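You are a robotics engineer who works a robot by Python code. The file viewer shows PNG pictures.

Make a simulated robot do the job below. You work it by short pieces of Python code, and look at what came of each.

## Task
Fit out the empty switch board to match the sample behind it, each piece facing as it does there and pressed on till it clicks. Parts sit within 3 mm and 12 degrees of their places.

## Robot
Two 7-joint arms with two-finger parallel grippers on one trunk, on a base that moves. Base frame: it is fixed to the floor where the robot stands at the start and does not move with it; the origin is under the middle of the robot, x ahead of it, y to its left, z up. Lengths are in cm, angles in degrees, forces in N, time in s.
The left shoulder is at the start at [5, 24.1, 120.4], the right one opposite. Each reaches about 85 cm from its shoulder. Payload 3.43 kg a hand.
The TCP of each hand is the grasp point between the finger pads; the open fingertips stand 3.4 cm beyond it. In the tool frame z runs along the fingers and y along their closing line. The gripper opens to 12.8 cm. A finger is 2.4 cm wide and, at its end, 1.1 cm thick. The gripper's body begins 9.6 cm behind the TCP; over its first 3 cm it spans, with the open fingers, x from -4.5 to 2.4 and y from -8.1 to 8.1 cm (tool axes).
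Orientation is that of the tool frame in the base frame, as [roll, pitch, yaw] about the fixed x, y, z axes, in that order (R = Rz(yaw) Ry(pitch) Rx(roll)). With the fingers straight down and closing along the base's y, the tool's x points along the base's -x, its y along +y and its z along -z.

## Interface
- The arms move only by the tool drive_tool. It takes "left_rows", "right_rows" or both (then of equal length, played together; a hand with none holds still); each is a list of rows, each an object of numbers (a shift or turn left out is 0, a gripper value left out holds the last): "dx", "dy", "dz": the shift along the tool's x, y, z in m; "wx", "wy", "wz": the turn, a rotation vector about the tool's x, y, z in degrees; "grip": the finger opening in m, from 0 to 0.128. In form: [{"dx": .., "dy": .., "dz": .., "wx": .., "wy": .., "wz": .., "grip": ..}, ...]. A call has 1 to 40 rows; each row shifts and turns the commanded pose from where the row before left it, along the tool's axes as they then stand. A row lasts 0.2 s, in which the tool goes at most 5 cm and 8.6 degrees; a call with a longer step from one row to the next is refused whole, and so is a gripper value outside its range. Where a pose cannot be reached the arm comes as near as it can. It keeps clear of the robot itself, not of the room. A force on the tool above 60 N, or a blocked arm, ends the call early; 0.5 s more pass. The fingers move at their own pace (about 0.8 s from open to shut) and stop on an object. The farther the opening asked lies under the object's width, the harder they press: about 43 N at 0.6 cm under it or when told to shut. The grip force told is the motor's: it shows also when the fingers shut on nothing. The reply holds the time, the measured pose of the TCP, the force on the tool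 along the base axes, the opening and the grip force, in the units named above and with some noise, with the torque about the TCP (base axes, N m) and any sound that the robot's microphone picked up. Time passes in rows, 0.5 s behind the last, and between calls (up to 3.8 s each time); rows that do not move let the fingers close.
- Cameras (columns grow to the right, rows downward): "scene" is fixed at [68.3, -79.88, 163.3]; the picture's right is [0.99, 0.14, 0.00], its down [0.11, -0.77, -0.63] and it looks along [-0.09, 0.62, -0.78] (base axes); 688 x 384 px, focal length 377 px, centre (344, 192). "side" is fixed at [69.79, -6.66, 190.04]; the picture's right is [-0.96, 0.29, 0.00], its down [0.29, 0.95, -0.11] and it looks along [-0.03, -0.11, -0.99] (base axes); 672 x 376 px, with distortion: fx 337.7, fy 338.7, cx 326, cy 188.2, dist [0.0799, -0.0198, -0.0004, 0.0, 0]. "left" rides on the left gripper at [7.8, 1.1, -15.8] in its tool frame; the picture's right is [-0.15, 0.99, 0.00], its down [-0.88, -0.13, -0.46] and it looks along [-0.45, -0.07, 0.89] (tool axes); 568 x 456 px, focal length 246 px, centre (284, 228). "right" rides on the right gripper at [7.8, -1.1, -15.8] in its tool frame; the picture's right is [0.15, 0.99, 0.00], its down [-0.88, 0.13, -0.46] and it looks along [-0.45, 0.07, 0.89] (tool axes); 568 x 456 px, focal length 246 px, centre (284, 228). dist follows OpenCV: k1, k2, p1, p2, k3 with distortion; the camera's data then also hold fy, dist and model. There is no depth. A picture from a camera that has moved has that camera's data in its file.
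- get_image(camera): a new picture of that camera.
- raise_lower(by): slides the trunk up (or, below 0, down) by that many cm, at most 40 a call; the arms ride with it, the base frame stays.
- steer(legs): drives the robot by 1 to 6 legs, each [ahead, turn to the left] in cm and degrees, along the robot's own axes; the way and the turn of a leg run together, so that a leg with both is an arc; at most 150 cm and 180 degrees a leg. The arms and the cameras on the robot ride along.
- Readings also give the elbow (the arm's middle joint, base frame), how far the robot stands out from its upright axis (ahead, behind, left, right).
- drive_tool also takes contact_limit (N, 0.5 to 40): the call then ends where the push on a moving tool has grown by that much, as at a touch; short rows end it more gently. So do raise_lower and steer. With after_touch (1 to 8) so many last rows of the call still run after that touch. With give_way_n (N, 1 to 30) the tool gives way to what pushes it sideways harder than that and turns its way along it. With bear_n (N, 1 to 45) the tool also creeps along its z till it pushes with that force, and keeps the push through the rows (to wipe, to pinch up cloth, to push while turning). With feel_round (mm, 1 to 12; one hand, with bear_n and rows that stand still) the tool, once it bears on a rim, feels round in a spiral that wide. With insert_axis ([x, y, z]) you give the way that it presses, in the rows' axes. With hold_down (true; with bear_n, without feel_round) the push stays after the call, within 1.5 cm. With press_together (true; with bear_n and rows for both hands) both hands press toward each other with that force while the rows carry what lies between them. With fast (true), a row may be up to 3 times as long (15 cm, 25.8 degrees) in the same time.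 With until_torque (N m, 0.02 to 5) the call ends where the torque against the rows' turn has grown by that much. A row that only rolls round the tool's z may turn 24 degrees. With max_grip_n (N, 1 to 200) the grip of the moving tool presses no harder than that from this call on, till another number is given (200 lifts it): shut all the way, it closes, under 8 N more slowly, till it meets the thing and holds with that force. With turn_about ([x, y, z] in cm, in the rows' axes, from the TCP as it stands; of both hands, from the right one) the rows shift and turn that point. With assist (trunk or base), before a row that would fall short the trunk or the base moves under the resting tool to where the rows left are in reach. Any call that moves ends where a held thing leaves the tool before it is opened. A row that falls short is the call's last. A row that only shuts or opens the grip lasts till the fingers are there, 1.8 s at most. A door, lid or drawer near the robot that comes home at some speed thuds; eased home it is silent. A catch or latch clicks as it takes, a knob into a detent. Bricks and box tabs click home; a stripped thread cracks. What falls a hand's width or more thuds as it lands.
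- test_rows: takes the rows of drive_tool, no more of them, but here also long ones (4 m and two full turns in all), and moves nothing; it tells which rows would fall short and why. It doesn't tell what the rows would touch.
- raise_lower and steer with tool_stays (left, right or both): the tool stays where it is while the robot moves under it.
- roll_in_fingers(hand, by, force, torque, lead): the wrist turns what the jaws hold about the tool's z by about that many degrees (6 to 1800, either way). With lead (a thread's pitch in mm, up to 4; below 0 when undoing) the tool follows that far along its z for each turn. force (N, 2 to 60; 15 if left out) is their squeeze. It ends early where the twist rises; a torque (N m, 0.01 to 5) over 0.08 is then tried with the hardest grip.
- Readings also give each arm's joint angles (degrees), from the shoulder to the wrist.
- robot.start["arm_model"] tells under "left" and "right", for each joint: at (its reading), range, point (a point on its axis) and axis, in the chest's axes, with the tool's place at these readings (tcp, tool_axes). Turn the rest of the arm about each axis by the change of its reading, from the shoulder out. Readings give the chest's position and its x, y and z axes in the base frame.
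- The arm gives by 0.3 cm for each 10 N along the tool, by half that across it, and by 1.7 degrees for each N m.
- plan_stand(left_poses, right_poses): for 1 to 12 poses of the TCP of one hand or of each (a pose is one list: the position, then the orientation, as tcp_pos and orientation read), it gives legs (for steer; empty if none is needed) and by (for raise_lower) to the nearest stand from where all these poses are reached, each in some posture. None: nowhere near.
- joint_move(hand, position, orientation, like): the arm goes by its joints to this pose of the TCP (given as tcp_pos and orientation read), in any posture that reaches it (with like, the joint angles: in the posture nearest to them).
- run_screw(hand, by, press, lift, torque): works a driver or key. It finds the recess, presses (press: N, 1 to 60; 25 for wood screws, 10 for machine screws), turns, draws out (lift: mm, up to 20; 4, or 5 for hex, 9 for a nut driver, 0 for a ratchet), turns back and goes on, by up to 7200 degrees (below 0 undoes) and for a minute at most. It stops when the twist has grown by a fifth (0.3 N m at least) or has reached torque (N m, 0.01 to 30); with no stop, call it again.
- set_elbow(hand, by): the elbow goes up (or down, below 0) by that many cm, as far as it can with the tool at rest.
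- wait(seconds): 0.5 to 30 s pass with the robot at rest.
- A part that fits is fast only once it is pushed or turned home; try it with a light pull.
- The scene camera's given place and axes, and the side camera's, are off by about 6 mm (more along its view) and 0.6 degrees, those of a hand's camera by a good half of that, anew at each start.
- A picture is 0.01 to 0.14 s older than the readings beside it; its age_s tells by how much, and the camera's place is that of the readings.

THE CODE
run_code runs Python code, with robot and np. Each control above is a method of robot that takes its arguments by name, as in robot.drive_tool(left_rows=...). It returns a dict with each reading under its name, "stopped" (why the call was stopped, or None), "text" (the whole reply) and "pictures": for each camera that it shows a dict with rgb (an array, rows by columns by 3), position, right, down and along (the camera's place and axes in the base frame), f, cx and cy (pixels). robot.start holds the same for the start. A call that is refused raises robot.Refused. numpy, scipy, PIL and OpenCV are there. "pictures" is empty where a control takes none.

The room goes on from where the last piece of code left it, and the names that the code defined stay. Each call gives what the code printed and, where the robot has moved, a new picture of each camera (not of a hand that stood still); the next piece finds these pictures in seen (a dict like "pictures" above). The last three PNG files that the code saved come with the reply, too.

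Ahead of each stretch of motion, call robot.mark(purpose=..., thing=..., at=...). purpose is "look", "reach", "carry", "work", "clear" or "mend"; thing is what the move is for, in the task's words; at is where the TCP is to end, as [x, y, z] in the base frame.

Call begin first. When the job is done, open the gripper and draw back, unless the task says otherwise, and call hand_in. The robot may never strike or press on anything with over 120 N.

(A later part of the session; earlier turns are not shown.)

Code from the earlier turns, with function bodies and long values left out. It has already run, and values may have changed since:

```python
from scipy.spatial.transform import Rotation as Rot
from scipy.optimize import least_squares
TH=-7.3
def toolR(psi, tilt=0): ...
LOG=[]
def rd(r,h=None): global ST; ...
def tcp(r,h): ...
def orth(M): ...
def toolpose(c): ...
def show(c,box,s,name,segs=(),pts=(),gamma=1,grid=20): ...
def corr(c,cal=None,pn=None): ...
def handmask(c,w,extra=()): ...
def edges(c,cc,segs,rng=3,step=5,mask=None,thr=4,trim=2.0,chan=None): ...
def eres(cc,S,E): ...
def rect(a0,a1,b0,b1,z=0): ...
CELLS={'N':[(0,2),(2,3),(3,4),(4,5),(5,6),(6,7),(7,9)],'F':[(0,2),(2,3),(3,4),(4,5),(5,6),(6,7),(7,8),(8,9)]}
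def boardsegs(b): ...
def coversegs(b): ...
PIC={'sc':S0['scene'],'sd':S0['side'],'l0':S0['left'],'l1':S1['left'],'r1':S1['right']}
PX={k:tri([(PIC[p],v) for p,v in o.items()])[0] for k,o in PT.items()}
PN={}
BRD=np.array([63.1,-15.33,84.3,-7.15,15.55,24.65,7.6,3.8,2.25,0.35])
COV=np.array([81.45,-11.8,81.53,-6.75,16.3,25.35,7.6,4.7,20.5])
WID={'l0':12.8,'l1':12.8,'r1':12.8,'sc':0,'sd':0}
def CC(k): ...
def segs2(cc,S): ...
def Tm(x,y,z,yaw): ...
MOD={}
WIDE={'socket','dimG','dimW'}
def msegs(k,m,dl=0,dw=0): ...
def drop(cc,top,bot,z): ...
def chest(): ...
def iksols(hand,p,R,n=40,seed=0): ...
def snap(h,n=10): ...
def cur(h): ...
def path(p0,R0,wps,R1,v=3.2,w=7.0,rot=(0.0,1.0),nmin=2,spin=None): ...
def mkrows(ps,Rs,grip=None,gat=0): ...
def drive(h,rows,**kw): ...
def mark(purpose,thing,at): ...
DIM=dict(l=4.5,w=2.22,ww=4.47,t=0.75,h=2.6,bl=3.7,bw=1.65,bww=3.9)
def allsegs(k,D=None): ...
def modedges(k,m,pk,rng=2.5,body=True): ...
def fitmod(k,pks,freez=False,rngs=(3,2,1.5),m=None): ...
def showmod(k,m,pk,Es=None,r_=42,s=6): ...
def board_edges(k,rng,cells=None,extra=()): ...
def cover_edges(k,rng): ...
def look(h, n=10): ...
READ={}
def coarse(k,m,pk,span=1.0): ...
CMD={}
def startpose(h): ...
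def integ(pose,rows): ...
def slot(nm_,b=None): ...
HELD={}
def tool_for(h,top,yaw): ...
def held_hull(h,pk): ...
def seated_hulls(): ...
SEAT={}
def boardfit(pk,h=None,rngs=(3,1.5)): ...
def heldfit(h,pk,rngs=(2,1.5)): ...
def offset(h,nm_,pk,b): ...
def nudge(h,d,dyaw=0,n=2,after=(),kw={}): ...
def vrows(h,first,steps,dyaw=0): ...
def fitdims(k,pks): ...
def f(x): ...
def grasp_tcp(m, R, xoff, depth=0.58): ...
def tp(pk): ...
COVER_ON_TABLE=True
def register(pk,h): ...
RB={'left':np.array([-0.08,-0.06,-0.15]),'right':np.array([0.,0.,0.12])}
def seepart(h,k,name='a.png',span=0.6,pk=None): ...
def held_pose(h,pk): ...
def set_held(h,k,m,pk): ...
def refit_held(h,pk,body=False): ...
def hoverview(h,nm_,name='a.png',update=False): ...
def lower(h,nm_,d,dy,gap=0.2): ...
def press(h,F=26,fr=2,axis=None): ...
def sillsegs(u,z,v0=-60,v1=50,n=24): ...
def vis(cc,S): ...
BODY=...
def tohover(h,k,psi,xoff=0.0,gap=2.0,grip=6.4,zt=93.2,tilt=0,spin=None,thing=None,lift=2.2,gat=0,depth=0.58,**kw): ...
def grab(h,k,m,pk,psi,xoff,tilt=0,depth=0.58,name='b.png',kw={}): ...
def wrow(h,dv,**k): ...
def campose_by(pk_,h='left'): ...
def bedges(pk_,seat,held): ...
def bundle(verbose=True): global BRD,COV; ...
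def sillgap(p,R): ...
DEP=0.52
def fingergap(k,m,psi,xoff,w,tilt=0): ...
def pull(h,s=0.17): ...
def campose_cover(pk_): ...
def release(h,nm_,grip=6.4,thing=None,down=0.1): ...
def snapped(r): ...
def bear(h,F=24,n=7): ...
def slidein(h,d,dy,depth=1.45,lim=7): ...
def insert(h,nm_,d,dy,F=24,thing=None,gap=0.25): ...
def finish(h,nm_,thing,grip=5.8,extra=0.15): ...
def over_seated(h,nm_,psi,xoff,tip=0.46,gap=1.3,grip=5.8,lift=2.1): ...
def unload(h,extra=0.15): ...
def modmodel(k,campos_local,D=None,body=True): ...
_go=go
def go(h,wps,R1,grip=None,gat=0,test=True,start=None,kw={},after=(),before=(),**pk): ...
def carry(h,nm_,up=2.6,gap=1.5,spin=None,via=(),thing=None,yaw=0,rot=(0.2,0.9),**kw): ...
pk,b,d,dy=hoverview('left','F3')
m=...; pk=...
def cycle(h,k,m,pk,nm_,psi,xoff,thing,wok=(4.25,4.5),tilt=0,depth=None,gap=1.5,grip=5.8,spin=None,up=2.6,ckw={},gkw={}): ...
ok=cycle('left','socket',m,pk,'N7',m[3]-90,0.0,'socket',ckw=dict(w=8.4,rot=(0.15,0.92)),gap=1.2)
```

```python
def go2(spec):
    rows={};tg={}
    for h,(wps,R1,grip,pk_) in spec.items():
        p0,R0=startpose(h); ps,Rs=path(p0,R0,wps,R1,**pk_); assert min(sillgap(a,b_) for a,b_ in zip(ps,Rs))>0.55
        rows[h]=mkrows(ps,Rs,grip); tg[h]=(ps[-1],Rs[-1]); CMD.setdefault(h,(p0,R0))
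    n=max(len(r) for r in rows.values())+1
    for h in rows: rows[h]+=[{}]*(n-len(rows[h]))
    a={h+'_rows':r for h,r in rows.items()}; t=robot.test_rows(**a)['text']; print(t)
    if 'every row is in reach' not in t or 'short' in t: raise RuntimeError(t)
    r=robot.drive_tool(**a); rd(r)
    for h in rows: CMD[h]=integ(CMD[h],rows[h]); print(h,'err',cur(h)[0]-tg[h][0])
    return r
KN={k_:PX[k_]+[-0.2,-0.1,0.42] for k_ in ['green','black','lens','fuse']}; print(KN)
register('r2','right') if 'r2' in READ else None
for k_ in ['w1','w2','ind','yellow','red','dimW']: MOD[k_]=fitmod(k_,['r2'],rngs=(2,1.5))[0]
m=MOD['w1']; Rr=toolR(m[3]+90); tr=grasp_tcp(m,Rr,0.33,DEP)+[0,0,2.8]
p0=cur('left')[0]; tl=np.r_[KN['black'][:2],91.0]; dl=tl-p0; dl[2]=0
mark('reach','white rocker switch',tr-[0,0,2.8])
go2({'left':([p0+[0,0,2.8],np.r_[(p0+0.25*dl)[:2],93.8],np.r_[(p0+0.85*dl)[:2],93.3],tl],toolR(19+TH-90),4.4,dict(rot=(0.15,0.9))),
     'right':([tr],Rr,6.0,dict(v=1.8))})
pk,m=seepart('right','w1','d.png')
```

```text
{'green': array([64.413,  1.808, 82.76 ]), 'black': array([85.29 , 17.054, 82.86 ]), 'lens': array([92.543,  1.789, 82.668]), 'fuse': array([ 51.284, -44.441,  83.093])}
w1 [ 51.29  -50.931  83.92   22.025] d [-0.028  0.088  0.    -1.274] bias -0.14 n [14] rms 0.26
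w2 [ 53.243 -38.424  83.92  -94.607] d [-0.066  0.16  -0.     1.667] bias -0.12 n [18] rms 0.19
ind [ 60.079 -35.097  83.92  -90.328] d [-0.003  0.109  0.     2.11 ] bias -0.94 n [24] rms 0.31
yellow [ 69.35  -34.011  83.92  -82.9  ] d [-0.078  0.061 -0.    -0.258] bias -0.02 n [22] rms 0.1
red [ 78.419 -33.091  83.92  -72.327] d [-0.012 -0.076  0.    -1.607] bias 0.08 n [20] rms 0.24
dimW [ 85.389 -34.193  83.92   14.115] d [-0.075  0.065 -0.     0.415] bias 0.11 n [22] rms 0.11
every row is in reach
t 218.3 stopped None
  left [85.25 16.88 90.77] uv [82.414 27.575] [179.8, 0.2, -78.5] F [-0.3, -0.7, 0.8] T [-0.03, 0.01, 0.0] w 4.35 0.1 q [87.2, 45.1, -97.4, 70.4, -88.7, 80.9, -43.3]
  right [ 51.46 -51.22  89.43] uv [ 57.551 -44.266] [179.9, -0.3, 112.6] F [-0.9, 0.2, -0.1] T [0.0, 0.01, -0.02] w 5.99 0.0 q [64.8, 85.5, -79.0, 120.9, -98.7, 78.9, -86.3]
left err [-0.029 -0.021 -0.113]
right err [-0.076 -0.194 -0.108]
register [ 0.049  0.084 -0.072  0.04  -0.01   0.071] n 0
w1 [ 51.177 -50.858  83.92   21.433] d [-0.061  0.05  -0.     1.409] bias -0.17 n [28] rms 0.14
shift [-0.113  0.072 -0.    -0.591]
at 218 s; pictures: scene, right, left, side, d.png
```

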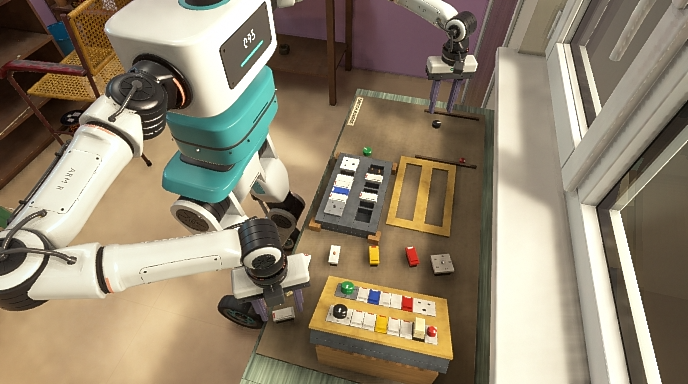

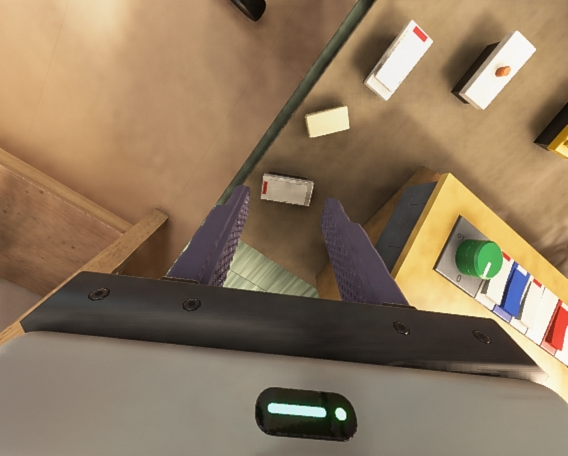

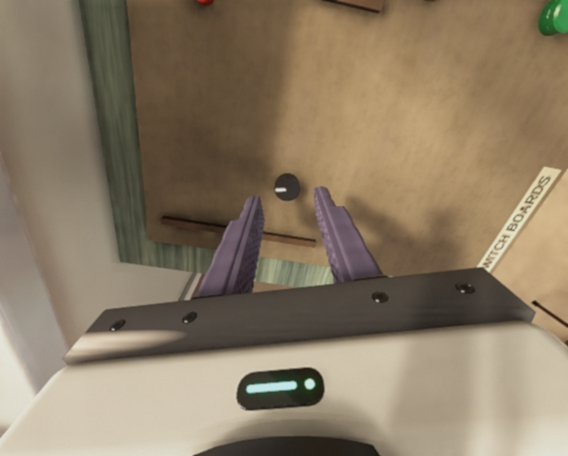

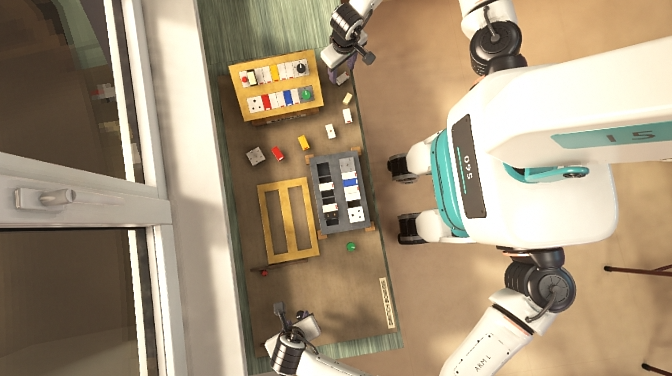

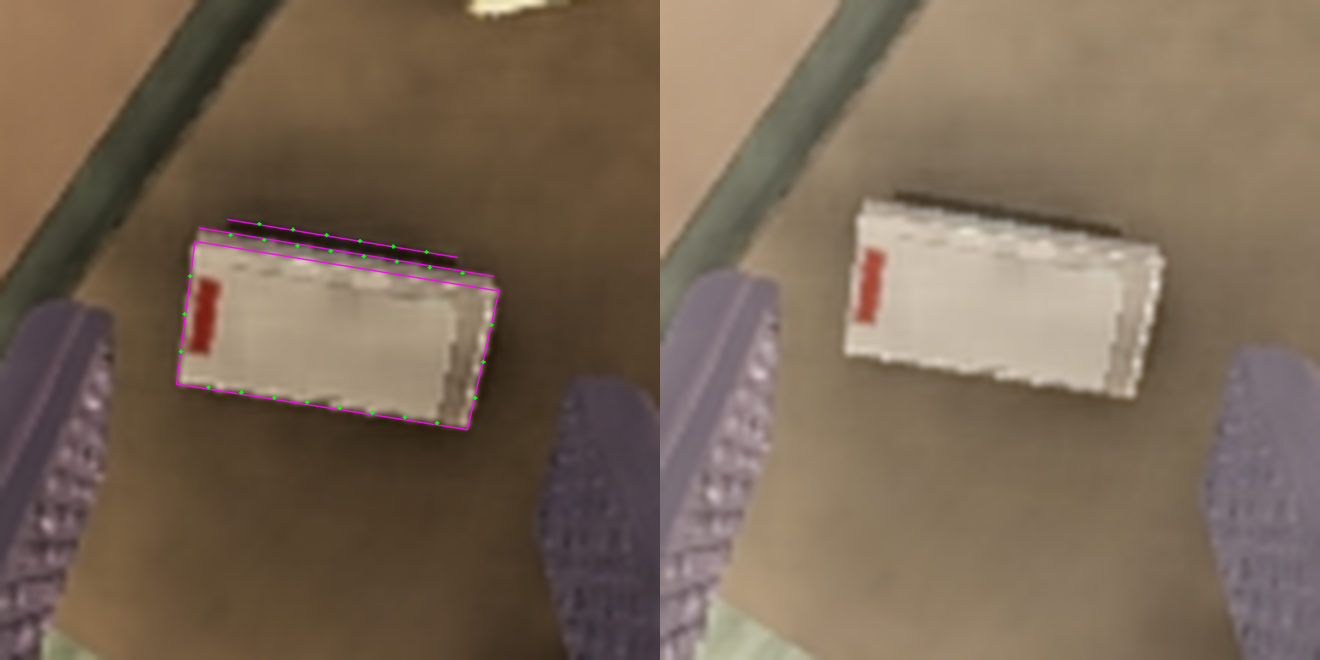

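```python
P4=np.array([PX[k_] for k_ in ['s1','s2','s3','s4']]); sc0=P4.mean(0); sn=np.linalg.svd(P4-sc0)[2][2]; sn*=np.sign(sn[2]); sa=P4[1]-P4[0]; sa/=np.linalg.norm(sa); sb=np.cross(sn,sa)
def samplegap(p,R,w=6.0):
    Q=np.vstack([BODY,[[x,sy*(w/2+y),z] for x in(-1.2,1.2) for sy in(-1,1) for y,z in((1.3,3.4),(1.9,-2),(0,3.4))],[[x,y,5.6] for x in(-1.2,1.2) for y in(-2,2)]])@R.T+p
    L_=(Q-sc0)@np.array([sa,sb,sn]).T
    def box(h,lo,hi):
        D_=np.c_[np.abs(L_[:,:2])-h,np.maximum(L_[:,2]-hi,lo-L_[:,2])]; return np.where((D_>0).any(1),np.linalg.norm(np.maximum(D_,0),axis=1),D_.max(1)).min()
    return float(min(box([12.8,8.3],-14,0.3),box([10.3,6.2],-1,2.4)))
def go(h,wps,R1,grip=None,gat=0,test=True,start=None,kw={},after=(),before=(),**pk):
    p0,R0=startpose(h) if start is None else start
    ps,Rs=path(p0,R0,wps,R1,**pk); g=min(sillgap(a,b_) for a,b_ in zip(ps,Rs)); g2=min(samplegap(a,b_) for a,b_ in zip(ps,Rs)); assert g>0.55 and g2>0.8,('sill/sample',g,g2)
    if g2<3: print('sample gap',round(g2,1))
    return _go(h,wps,R1,grip,gat,test,(p0,R0),kw,after,before,**pk)
pk=grab('right','w1',m,pk,m[3]+90,0.33,depth=DEP)
if pk and 4.25<ST['right_grip_width']<4.5:
    carry('right','F5',thing='white rocker switch')
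    pk,b,d,dy=hoverview('right','F5')
```

```text
sample gap 1.2
t 220.3 stopped None
  right [ 51.33 -50.88  86.97] uv [ 57.379 -43.945] [-179.7, 0.0, 111.5] F [0.1, 0.0, 0.7] T [-0.02, 0.03, -0.04] w 4.41 42.5 q [61.8, 84.0, -80.9, 120.1, -102.5, 75.3, -83.9]
  >> ["right joints allow a turn about the tool's z of: [250.0, -80.0]", 'stops so far: 1']
  err [0.076 0.038 0.08 ] [-0.2    0.051 -0.054] vsCMD [ 0.048 -0.068 -0.101] [-0.114  0.07   0.106] read-cam [-0.044  0.248  0.09 ]
register [-0.018  0.099 -0.012  0.036  0.091  0.048] n 0
held w1 [0.229 0.    2.948] [-179.899    0.      90.   ]
held d(x,z,bias) [ 0.087  0.002 -0.188] n 22 rms 0.1
held d(x,z,bias) [-0.     0.001 -0.186] n 22 rms 0.07
[0.316 0.    2.952] tip depth 0.4515792603993276
sample gap 1.2
t 224.7 stopped None
  right [ 66.9  -13.93  91.89] uv [68.128 -5.316] [179.8, -0.3, 82.8] F [0.2, -0.2, -0.5] T [0.05, -0.01, 0.0] w 4.41 42.9 q [76.0, 12.1, -81.9, 92.4, -103.7, 95.2, -14.1]
  >> ["right joints allow a turn about the tool's z of: [190.0, -160.0]", 'stops so far: 1']
  err [-0.22   0.126 -0.025] [ 0.314 -0.258 -0.044] vsCMD [-0.198  0.073 -0.164] [ 0.269 -0.23  -0.002] read-cam [ 0.15  -0.053  0.009]
board d [-0.071  0.105 -0.1   -0.056] bias 0.21 n 84 rms 0.22
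held d(x,z,bias) [-0.005  0.    -0.173] n 15 rms 0.07
to pocket: du,dv,dz [ 0.131 -0.039 -1.577] dyaw -0.01 tilt [-0.216 -0.344]
at 225 s; pictures: scene, right, side, b.png, a.png
```

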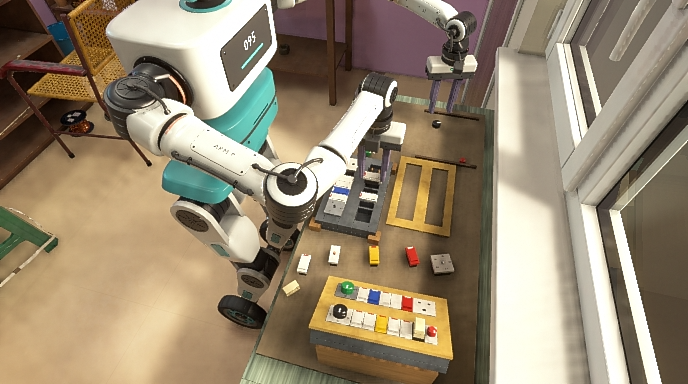

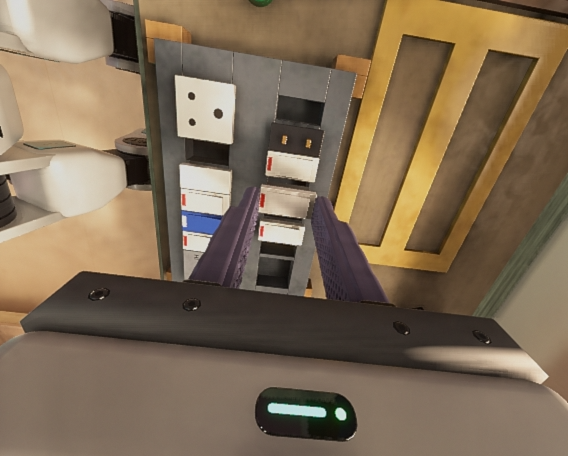

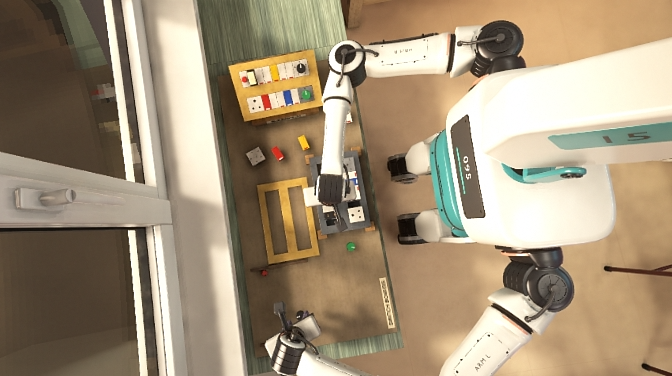

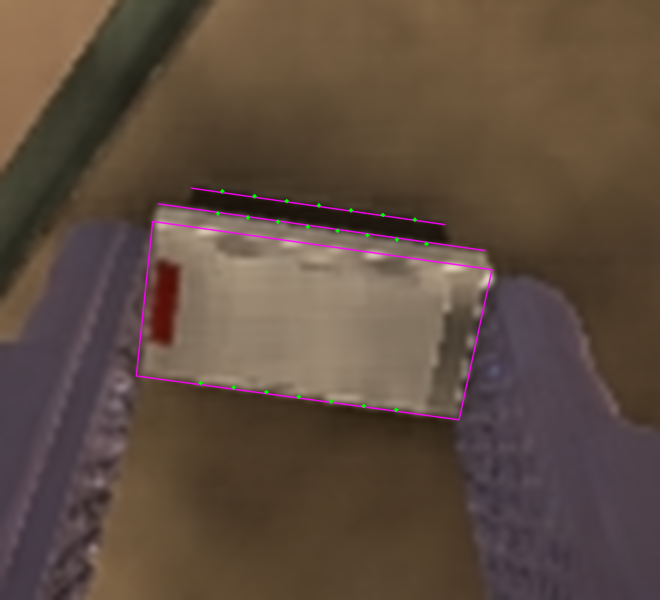

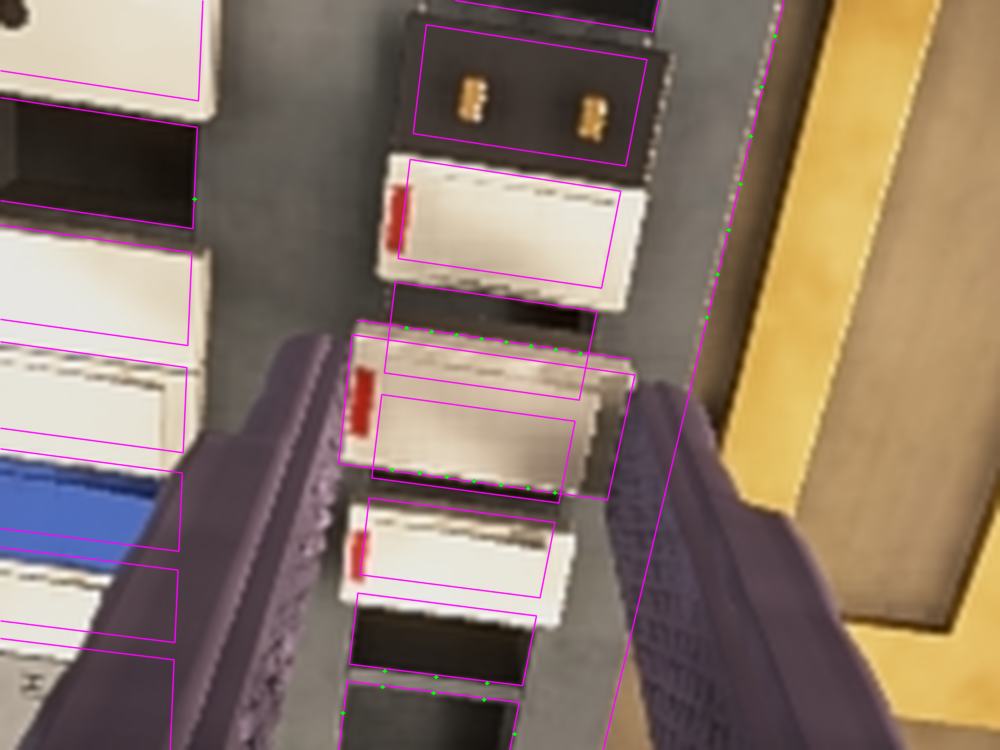

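```python
ok=insert('right','F5',d,dy,thing='white rocker switch') and finish('right','F5','white rocker switch')
for l in LOG[-8:]: pass
```

```text
t 225.7 stopped None
  right [ 66.84 -14.15  90.6 ] uv [68.096 -5.542] [179.8, -0.3, 82.8] F [-0.6, -0.4, 0.5] T [0.01, -0.03, 0.02] w 4.41 43.1 q [74.9, 12.2, -82.8, 91.8, -104.8, 94.0, -14.6]
  >> ["right joints allow a turn about the tool's z of: [190.0, -150.0]", 'stops so far: 1']
board d [-0.069  0.027 -0.172  0.079] bias 0.26 n 88 rms 0.25
held d(x,z,bias) [-0.006  0.    -0.167] n 15 rms 0.08
to pocket: du,dv,dz [ 0.035  0.006 -0.283] dyaw 0.03 tilt [-0.226 -0.387]
t 227.5 stopped stopped in row 7 (right hand): the force on the tool changed by as much as was asked; the commanded pose now lies on the row's line, as far along as the tool got
  right [ 66.99 -14.02  90.23] uv [68.228 -5.394] [-179.9, -0.2, 83.1] F [-0.3, -0.8, 0.0] T [-0.02, 0.01, -0.01] w 4.41 43.4 q [74.6, 11.9, -83.0, 91.0, -104.8, 93.6, -15.1]
  >> ["right joints allow a turn about the tool's z of: [190.0, -150.0]", 'stops so far: 1', "stopped in row 7 (right hand): the force on the tool changed by as much as was asked; the commanded pose now lies on the row's line, as far along as the tool got"]
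board d [-0.02   0.095 -0.105  0.025] bias 0.25 n 86 rms 0.23
held d(x,z,bias) [-0.007  0.    -0.166] n 15 rms 0.08
to pocket: du,dv,dz [ 0.009 -0.06   0.094] dyaw -0.07 tilt [ 0.143 -0.492]
t 238.4 stopped stopped in row 2 (right hand): it sank and bears again, or is held from two sides; the commanded pose is now the measured one
  right [ 66.93 -13.9   88.69] uv [68.154 -5.283] [-179.8, 0.2, 82.9] F [-3.3, 0.4, 2.8] T [-0.04, 0.08, 0.04] w 4.41 43.2 q [73.6, 11.6, -84.5, 89.9, -105.8, 92.2, -15.4]
  >> ["right joints allow a turn about the tool's z of: [200.0, -150.0]", 'the right tool went since the first touch: [0.03, -0.01, -0.62]', 'heard: snap', 'stops so far: 1', 'stopped in row 2 (right hand): it sank and bears again, or is held from two sides; the commanded pose is now the measured one']
board d [-0.01   0.072 -0.097  0.021] bias 0.29 n 88 rms 0.29
held d(x,z,bias) [ 0.006  0.    -0.008] n 7 rms 0.07
to pocket: du,dv,dz [ 0.008 -0.017  1.662] dyaw 0.03 tilt [ 0.228 -0.086]
SNAP tip above board 0.4400745615659787
t 239.3 stopped None
  right [ 66.95 -13.9   88.7 ] uv [68.174 -5.28 ] [-179.7, 0.1, 82.8] F [-2.1, 0.6, -5.7] T [-0.03, 0.06, -0.02] w 4.41 43.1 q [73.7, 11.6, -84.5, 89.9, -105.8, 92.2, -15.4]
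  >> ["right joints allow a turn about the tool's z of: [200.0, -150.0]", 'stops so far: 1']
  pull force [-2.1, 0.6, -5.7]
  rose against the board by 0.0
t 240.5 stopped None
  right [ 66.97 -13.9   88.73] uv [68.193 -5.278] [-179.8, 0.1, 82.8] F [0.5, -0.6, 0.4] T [-0.01, -0.03, -0.01] w 5.77 0.1 q [73.7, 11.6, -84.5, 90.0, -105.9, 92.2, -15.4]
  >> ["right joints allow a turn about the tool's z of: [200.0, -150.0]", 'stops so far: 1']
at 241 s; pictures: scene, right, side, a.png
```

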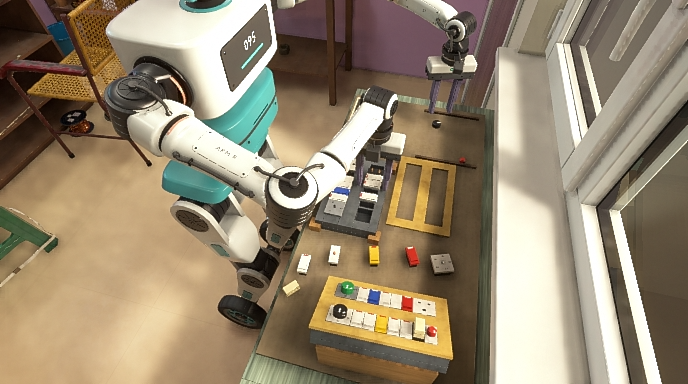

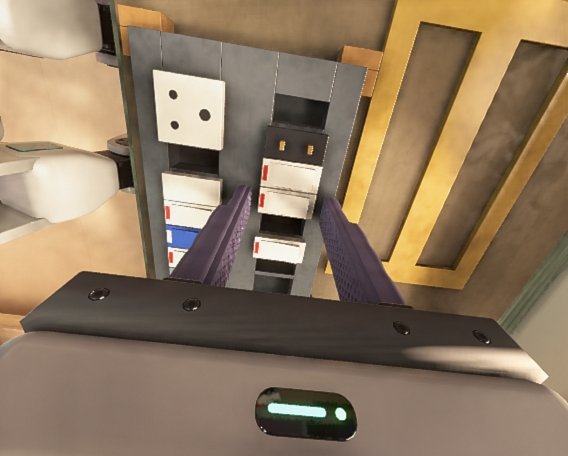

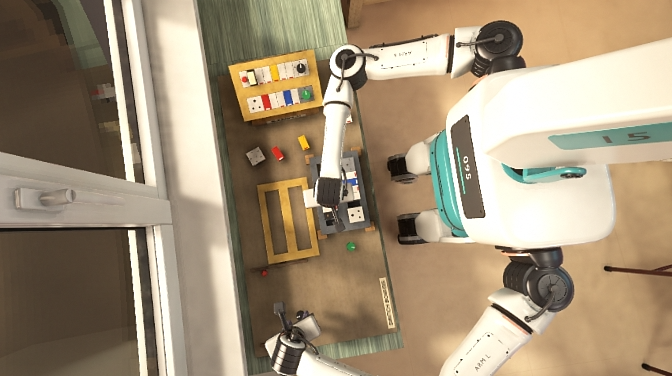

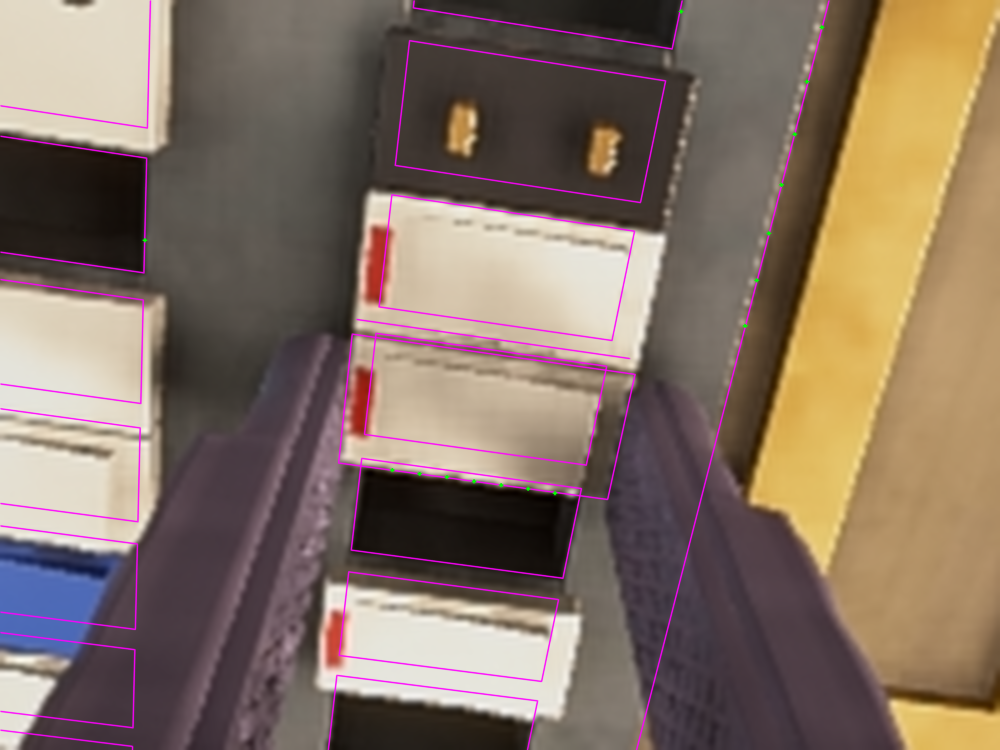

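```python
for k_ in ['w2','ind','yellow','red','dimW']: MOD[k_][2]=83.87
BIAS={'right':np.array([0.005,-0.015]),'left':np.array([0.,0.])}
def insert(h,nm_,d,dy,F=24,thing=None,gap=0.25):
    mark('work',thing or HELD[h][0],cur(h)[0]+d-[0,0,1.75])
    pk,b,d,dy=lower(h,nm_,d,dy,gap)
    if np.hypot(d[0],d[1])>0.25: print('OFF'); return False
    r=slidein(h,d,dy); pk,b,d,dy=hoverview(h,nm_)
    if d[2]<0.7 and r['stopped']:
        r=slidein(h,d,dy,lim=8); pk,b,d,dy=hoverview(h,nm_)
    if snapped(r): s=True
    elif d[2]<0.7:
        R=cur(h)[1]; r=press(h,F,axis=None if R[2,2]<-0.995 else R.T@[0,0,-1.]); s=snapped(r)
    else: r=bear(h,F); s=snapped(r)
    pk,b,d,dy=hoverview(h,nm_); p,R=tp(pk); print('SNAP' if s else 'NO SNAP','tip corner above board',(np.array([[-1.2,0,3.4],[1.2,0,3.4]])@R.T+p)[:,2].min()-b[2]); return s
TL=dict(tilt=-23,xoff=-0.48,depth=0.13)
m=MOD['yellow']
tohover('right','yellow',m[3]+90,gap=2.2,grip=6.0,zt=93.6,lift=2.6,thing='yellow rocker switch',**TL)
pk,m=seepart('right','yellow','d.png')
```

```text
path sill gap 20.1
t 244.8 stopped None
  right [ 68.73 -34.18  89.89] uv [ 72.516 -25.17 ] [-179.9, -23.0, 7.3] F [-0.1, 0.2, -0.7] T [-0.01, 0.0, -0.03] w 5.99 0.0 q [60.1, 52.0, -71.2, 116.7, -124.4, 76.8, 45.4]
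  >> ["right joints allow a turn about the tool's z of: [170.0, -230.0]", 'stops so far: 1']
  err [ 0.079 -0.025  0.092] [0.052 0.234 0.096] vsCMD [ 0.079 -0.024  0.092] [0.052 0.234 0.096] read-cam [ 0.143 -0.039  0.148]
register [ 0.142 -0.018  0.187  0.051 -0.158  0.072] n 30
yellow [ 69.325 -33.999  83.87  -83.3  ] d [-0.06  -0.032  0.    -0.4  ] bias 0.12 n [20] rms 0.1
shift [-0.026  0.013  0.    -0.4  ]
at 245 s; pictures: scene, right, side, d.png
```

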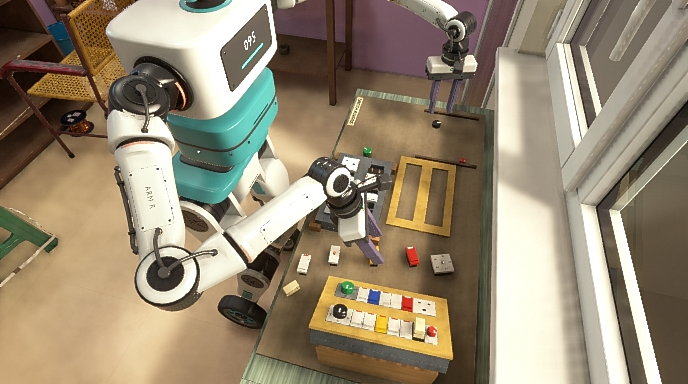

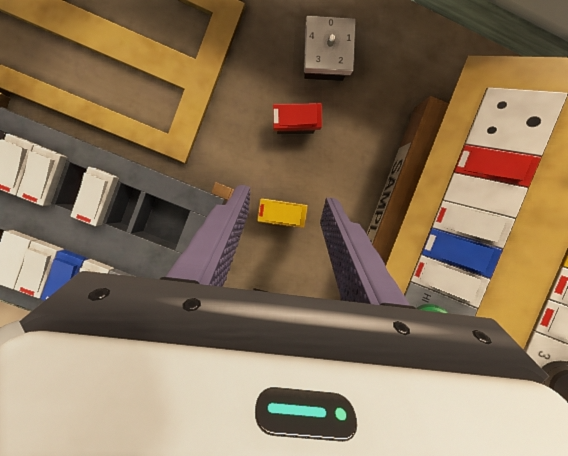

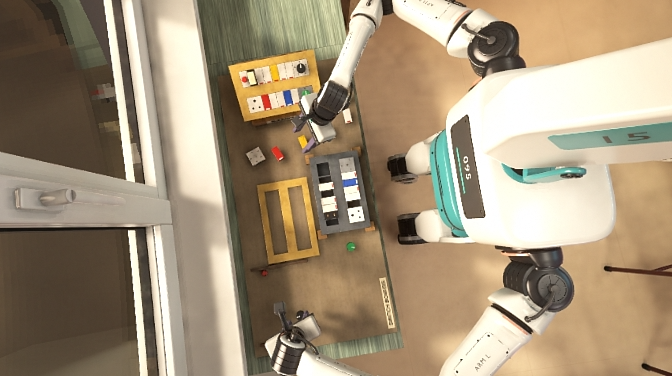

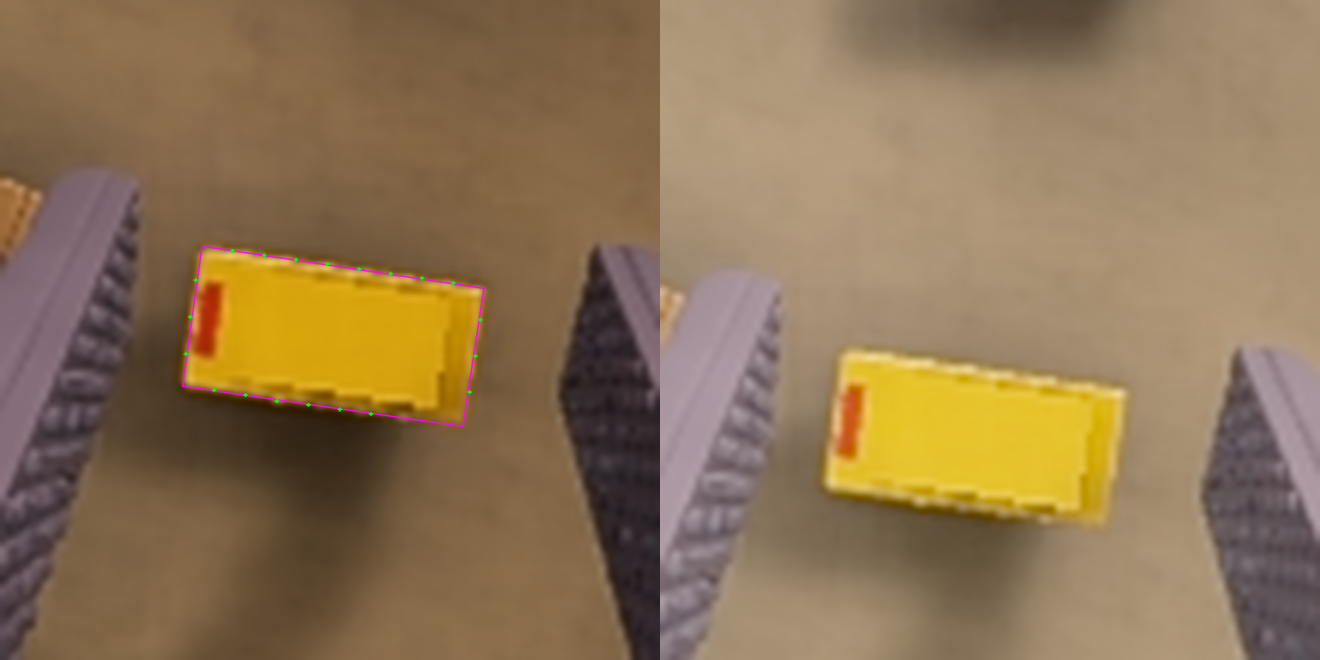

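```python
for k_ in ['w2','ind','yellow','red','dimW']: MOD[k_][2]=83.92
ZOFF={'left':0.0,'right':0.09}; RB['right']=np.array([0.05,0.03,0.1])
def register(pk,h):
    c=PIC[pk]; PN.pop(pk,None); p,R=toolpose(c); pr,Rr=tcp(READ[pk],h)
    x0=0.4*np.r_[pr-RB[h]-p,np.degrees(Rot.from_matrix(Rr@R.T).as_rotvec())]; x0[2]+=ZOFF[h]
    for rng in (3.5,1.5):
        E_=cover_edges(pk,rng) if COVER_ON_TABLE else np.zeros((0,7)); S=coversegs(COV)[0]
        s=least_squares(lambda x:np.r_[eres(corr(c,None,x),S,E_)/0.7,(x-x0)/[.07,.07,.07,.1,.1,.1]],x0,loss='soft_l1'); PN[pk]=s.x
    print('register',PN[pk],'n',len(E_))
pk,m=seepart('right','yellow','d.png',pk=pk)
for k_ in ['red','dimW']: MOD[k_]=fitmod(k_,[pk],rngs=(2,1.5))[0]
pk=grab('right','yellow',m,pk,m[3]+90,TL['xoff'],tilt=TL['tilt'],depth=TL['depth'])
def patch(h):
    k,t,Rm=HELD[h]; Q=(np.array([[-1.2,0,3.4],[1.2,0,3.4],[-1.2,0,0]])-t)@Rm; c=Q[0]
    f=lambda q:(c+(q-c)*(0-c[2])/(q[2]-c[2]))[1]
    print('finger corner y,z',c[1:],'leaves the top at y',round(f(Q[1]),2),round(f(Q[2]),2))
patch('right')
```

```text
register [ 0.136 -0.026  0.209  0.047 -0.151  0.07 ] n 30
yellow [ 69.319 -34.006  83.92  -83.289] d [-0.077  0.04   0.    -0.389] bias 0.1 n [20] rms 0.1
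shift [-0.032  0.005  0.    -0.389]
red [ 78.337 -33.066  83.92  -72.477] d [-0.082  0.025  0.    -0.151] bias -0.23 n [28] rms 0.25
dimW [ 85.282 -34.211  83.92   13.59 ] d [-0.106 -0.018 -0.    -0.525] bias -0.13 n [40] rms 0.28
t 247.1 stopped None
  right [ 68.34 -34.04  86.83] uv [ 72.111 -25.08 ] [-179.9, -23.0, 6.7] F [-0.1, -0.4, -0.7] T [0.02, 0.02, -0.01] w 4.36 43.7 q [56.6, 51.6, -72.8, 115.4, -128.7, 73.5, 46.5]
  >> ["right joints allow a turn about the tool's z of: [170.0, -250.0]", 'stops so far: 1']
  err [-0.09   0.103 -0.236] [ 0.122 -0.053  0.015] vsCMD [0.12  0.053 0.064] [0.143 0.041 0.054] read-cam [-0.046 -0.037  0.146]
register [ 0.021 -0.061  0.181  0.003 -0.025  0.022] n 25
held yellow [-0.317  0.     3.068] [156.907   0.     90.   ]
held d(x,z,bias) [-0.012 -0.     0.013] n 13 rms 0.08
held d(x,z,bias) [-0.    -0.     0.013] n 13 rms 0.08
[-0.327 -0.     3.063] tip depth 0.18134005434653488
finger corner y,z [-0.671 -0.652] leaves the top at y 0.86 -0.95
at 247 s; pictures: scene, right, side, d.png, b.png
```

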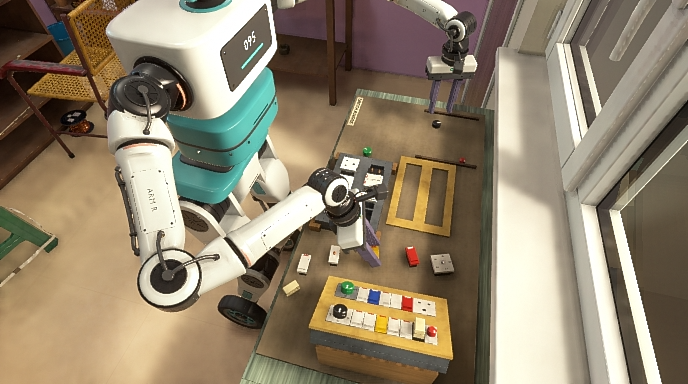

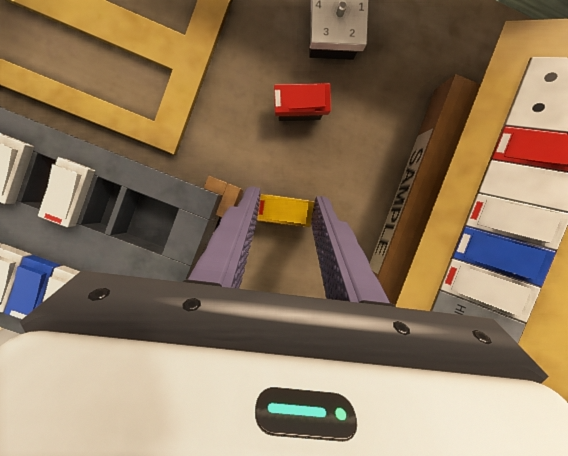

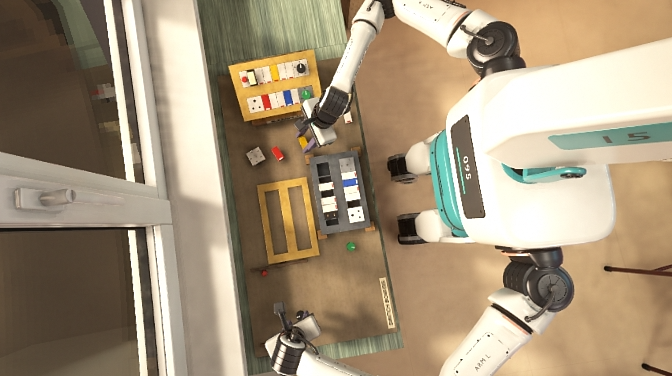

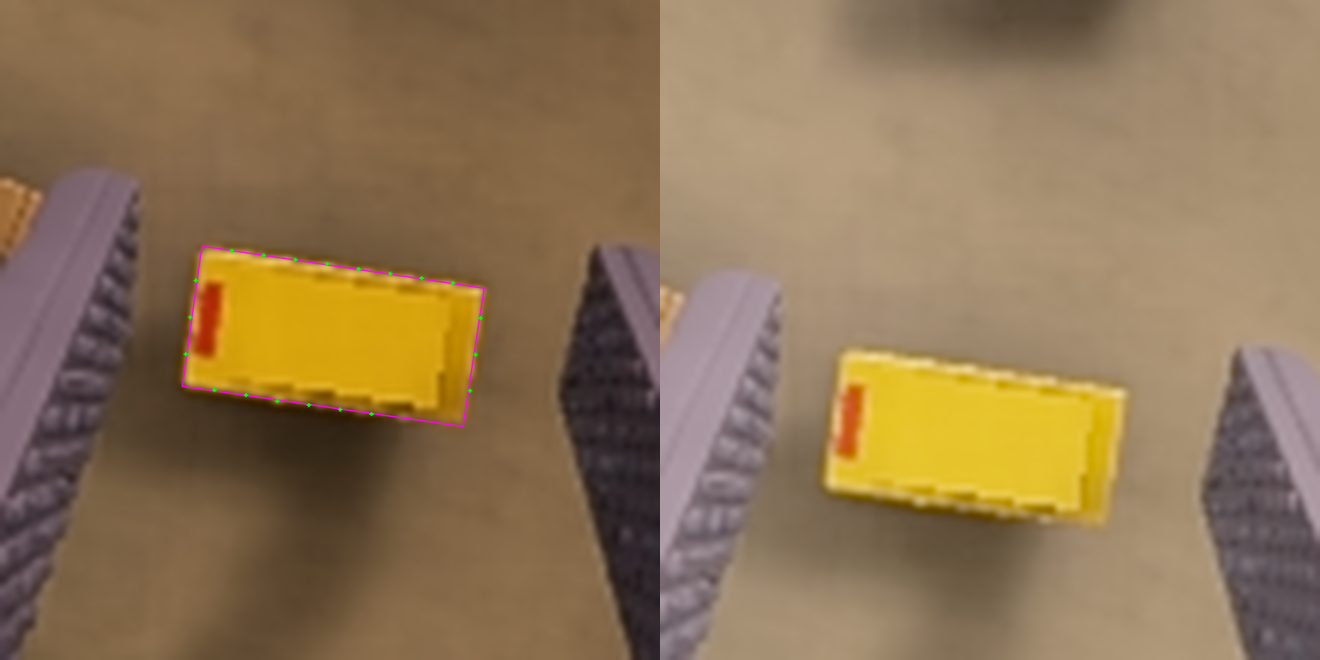

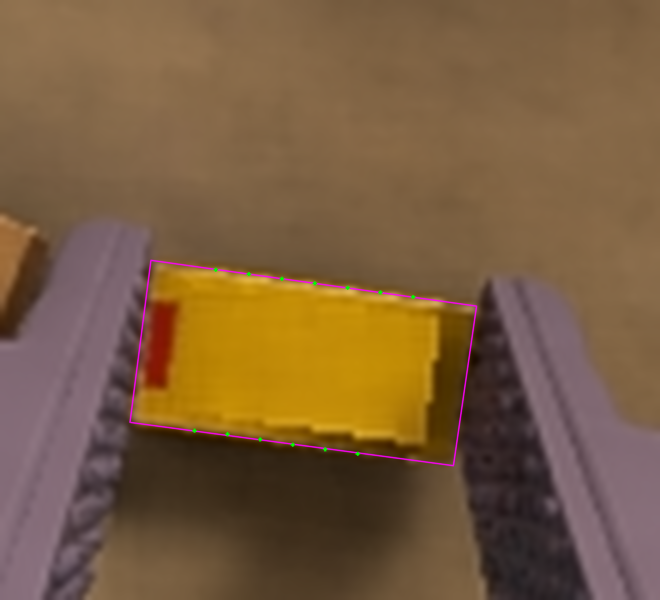

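```python
SEATZ=0.83
def seatsegs(b,cam):
    S=[]
    for nm_,k in SEAT.items():
        if not(k[0]=='w' or k in('ind','blank','socket','dimW','yellow')): continue
        w=DIM['ww'] if k in WIDE else DIM['w']; c=slot(nm_,b)+[0,0,SEATZ]; c0=slot(nm_)+[0,0,SEATZ]; i=int(nm_[1])
        for j,s in enumerate(rect(-2.25,2.25,-w/2,w/2)):
            if j==0 and nm_[0]+str(i-1) in SEAT or j==2 and nm_[0]+str(i+1) in SEAT: continue
            s0=Tm(*c0,BRD[3])(s); n=np.cross(s0[1]-s0[0],[0,0,1]); n/=np.linalg.norm(n); d=cam-s0.mean(0); t=n@d/d[2]
            if -0.55<t<0.0: S.append(Tm(*c,b[3])(s))
    return np.array(S).reshape(-1,2,3)
def boardfit(pk,h=None,rngs=(3,1.5),full=False):
    b=BRD.copy(); cc=CC(pk); hh=[held_hull(h,pk)] if h in HELD else []; m=handmask(PIC[pk],WID[pk],seated_hulls()+hh); m2=handmask(PIC[pk],WID[pk],hh)
    for rng in rngs:
        S,pol=boardsegs(b); keep=[i for i in range(4) if (np.cross(S[i,1]-S[i,0],[0,0,1])@(cc['position']-S[i,0])<0)]
        for j,nm_ in enumerate([r+str(i+1) for r in 'NF' for i in range(len(CELLS[r]))]):
            if nm_ not in SEAT: keep+=list(range(4+4*j,8+4*j))
        E_=edges(PIC[pk],cc,(S,pol),rng=rng,mask=m,step=8); E_=E_[np.isin(E_[:,0],keep)]
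        S2=seatsegs(b,cc['position']); E2=edges(PIC[pk],cc,(S2,[-1]*len(S2)),rng=rng,mask=m2,step=7,thr=10)
        def f(x):
            bb=np.r_[x[:4],BRD[4:]]
            return np.r_[(eres(cc,boardsegs(bb)[0],E_)+x[4]*np.where(E_[:,0]<4,0,1))/np.where(E_[:,0]<4,0.7,0.4),(eres(cc,seatsegs(bb,cc['position']),E2)+x[5])/0.6,(x[:4]-BRD[:4]+[0,0,ZOFF.get(h,0)*(pk not in PN),0])/[.15,.15,.1,.25],x[4:]/0.4]
        s=least_squares(f,np.r_[b[:4],0,0],loss='soft_l1'); b[:4]=s.x[:4]
    print('board d',b[:4]-BRD[:4],'bias',s.x[4:].round(2),'n',len(E_),len(E2),'rms',round(float(np.sqrt(np.mean(s.fun**2))),2))
    return (b,E_,E2) if full else (b,E_)
def hoverview(h,nm_,name='a.png',update=False):
    pk=look(h); b,E1,E3=boardfit(pk,h,full=True); hd,S,E2=refit_held(h,pk); cc=CC(pk)
    if update: HELD[h]=hd
    show(PIC[pk],(170,110,410,280),4.5,name,segs2(cc,boardsegs(b)[0])+segs2(cc,S),np.vstack([E1,E2,E3])[:,2:4],grid=0)
    return (pk,b)+offset(h,nm_,pk,b)
carry('right','F4',thing='yellow rocker switch')
pk,b,d,dy=hoverview('right','F4')
```

```text
t 251.3 stopped None
  right [ 66.62 -16.77  92.05] uv [68.211 -8.169] [180.0, -22.8, 82.9] F [-0.1, 0.5, 0.0] T [-0.03, 0.01, -0.01] w 4.36 42.5 q [67.4, 31.4, -74.1, 103.4, -98.4, 77.0, -25.1]
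  >> ["right joints allow a turn about the tool's z of: [200.0, -140.0]", 'stops so far: 1']
  err [-0.002 -0.019 -0.032] [-0.136  0.057 -0.015] vsCMD [0.113 0.027 0.05 ] [-0.079  0.073  0.006] read-cam [0.009 0.071 0.181]
board d [ 0.052 -0.028 -0.131 -0.082] bias [0.18 0.  ] n 72 35 rms 0.28
held d(x,z,bias) [-0.034  0.    -0.046] n 4 rms 0.06
to pocket: du,dv,dz [ 0.059  0.005 -1.596] dyaw -0.07 tilt [0.039 0.142]
at 251 s; pictures: scene, right, side, a.png
```

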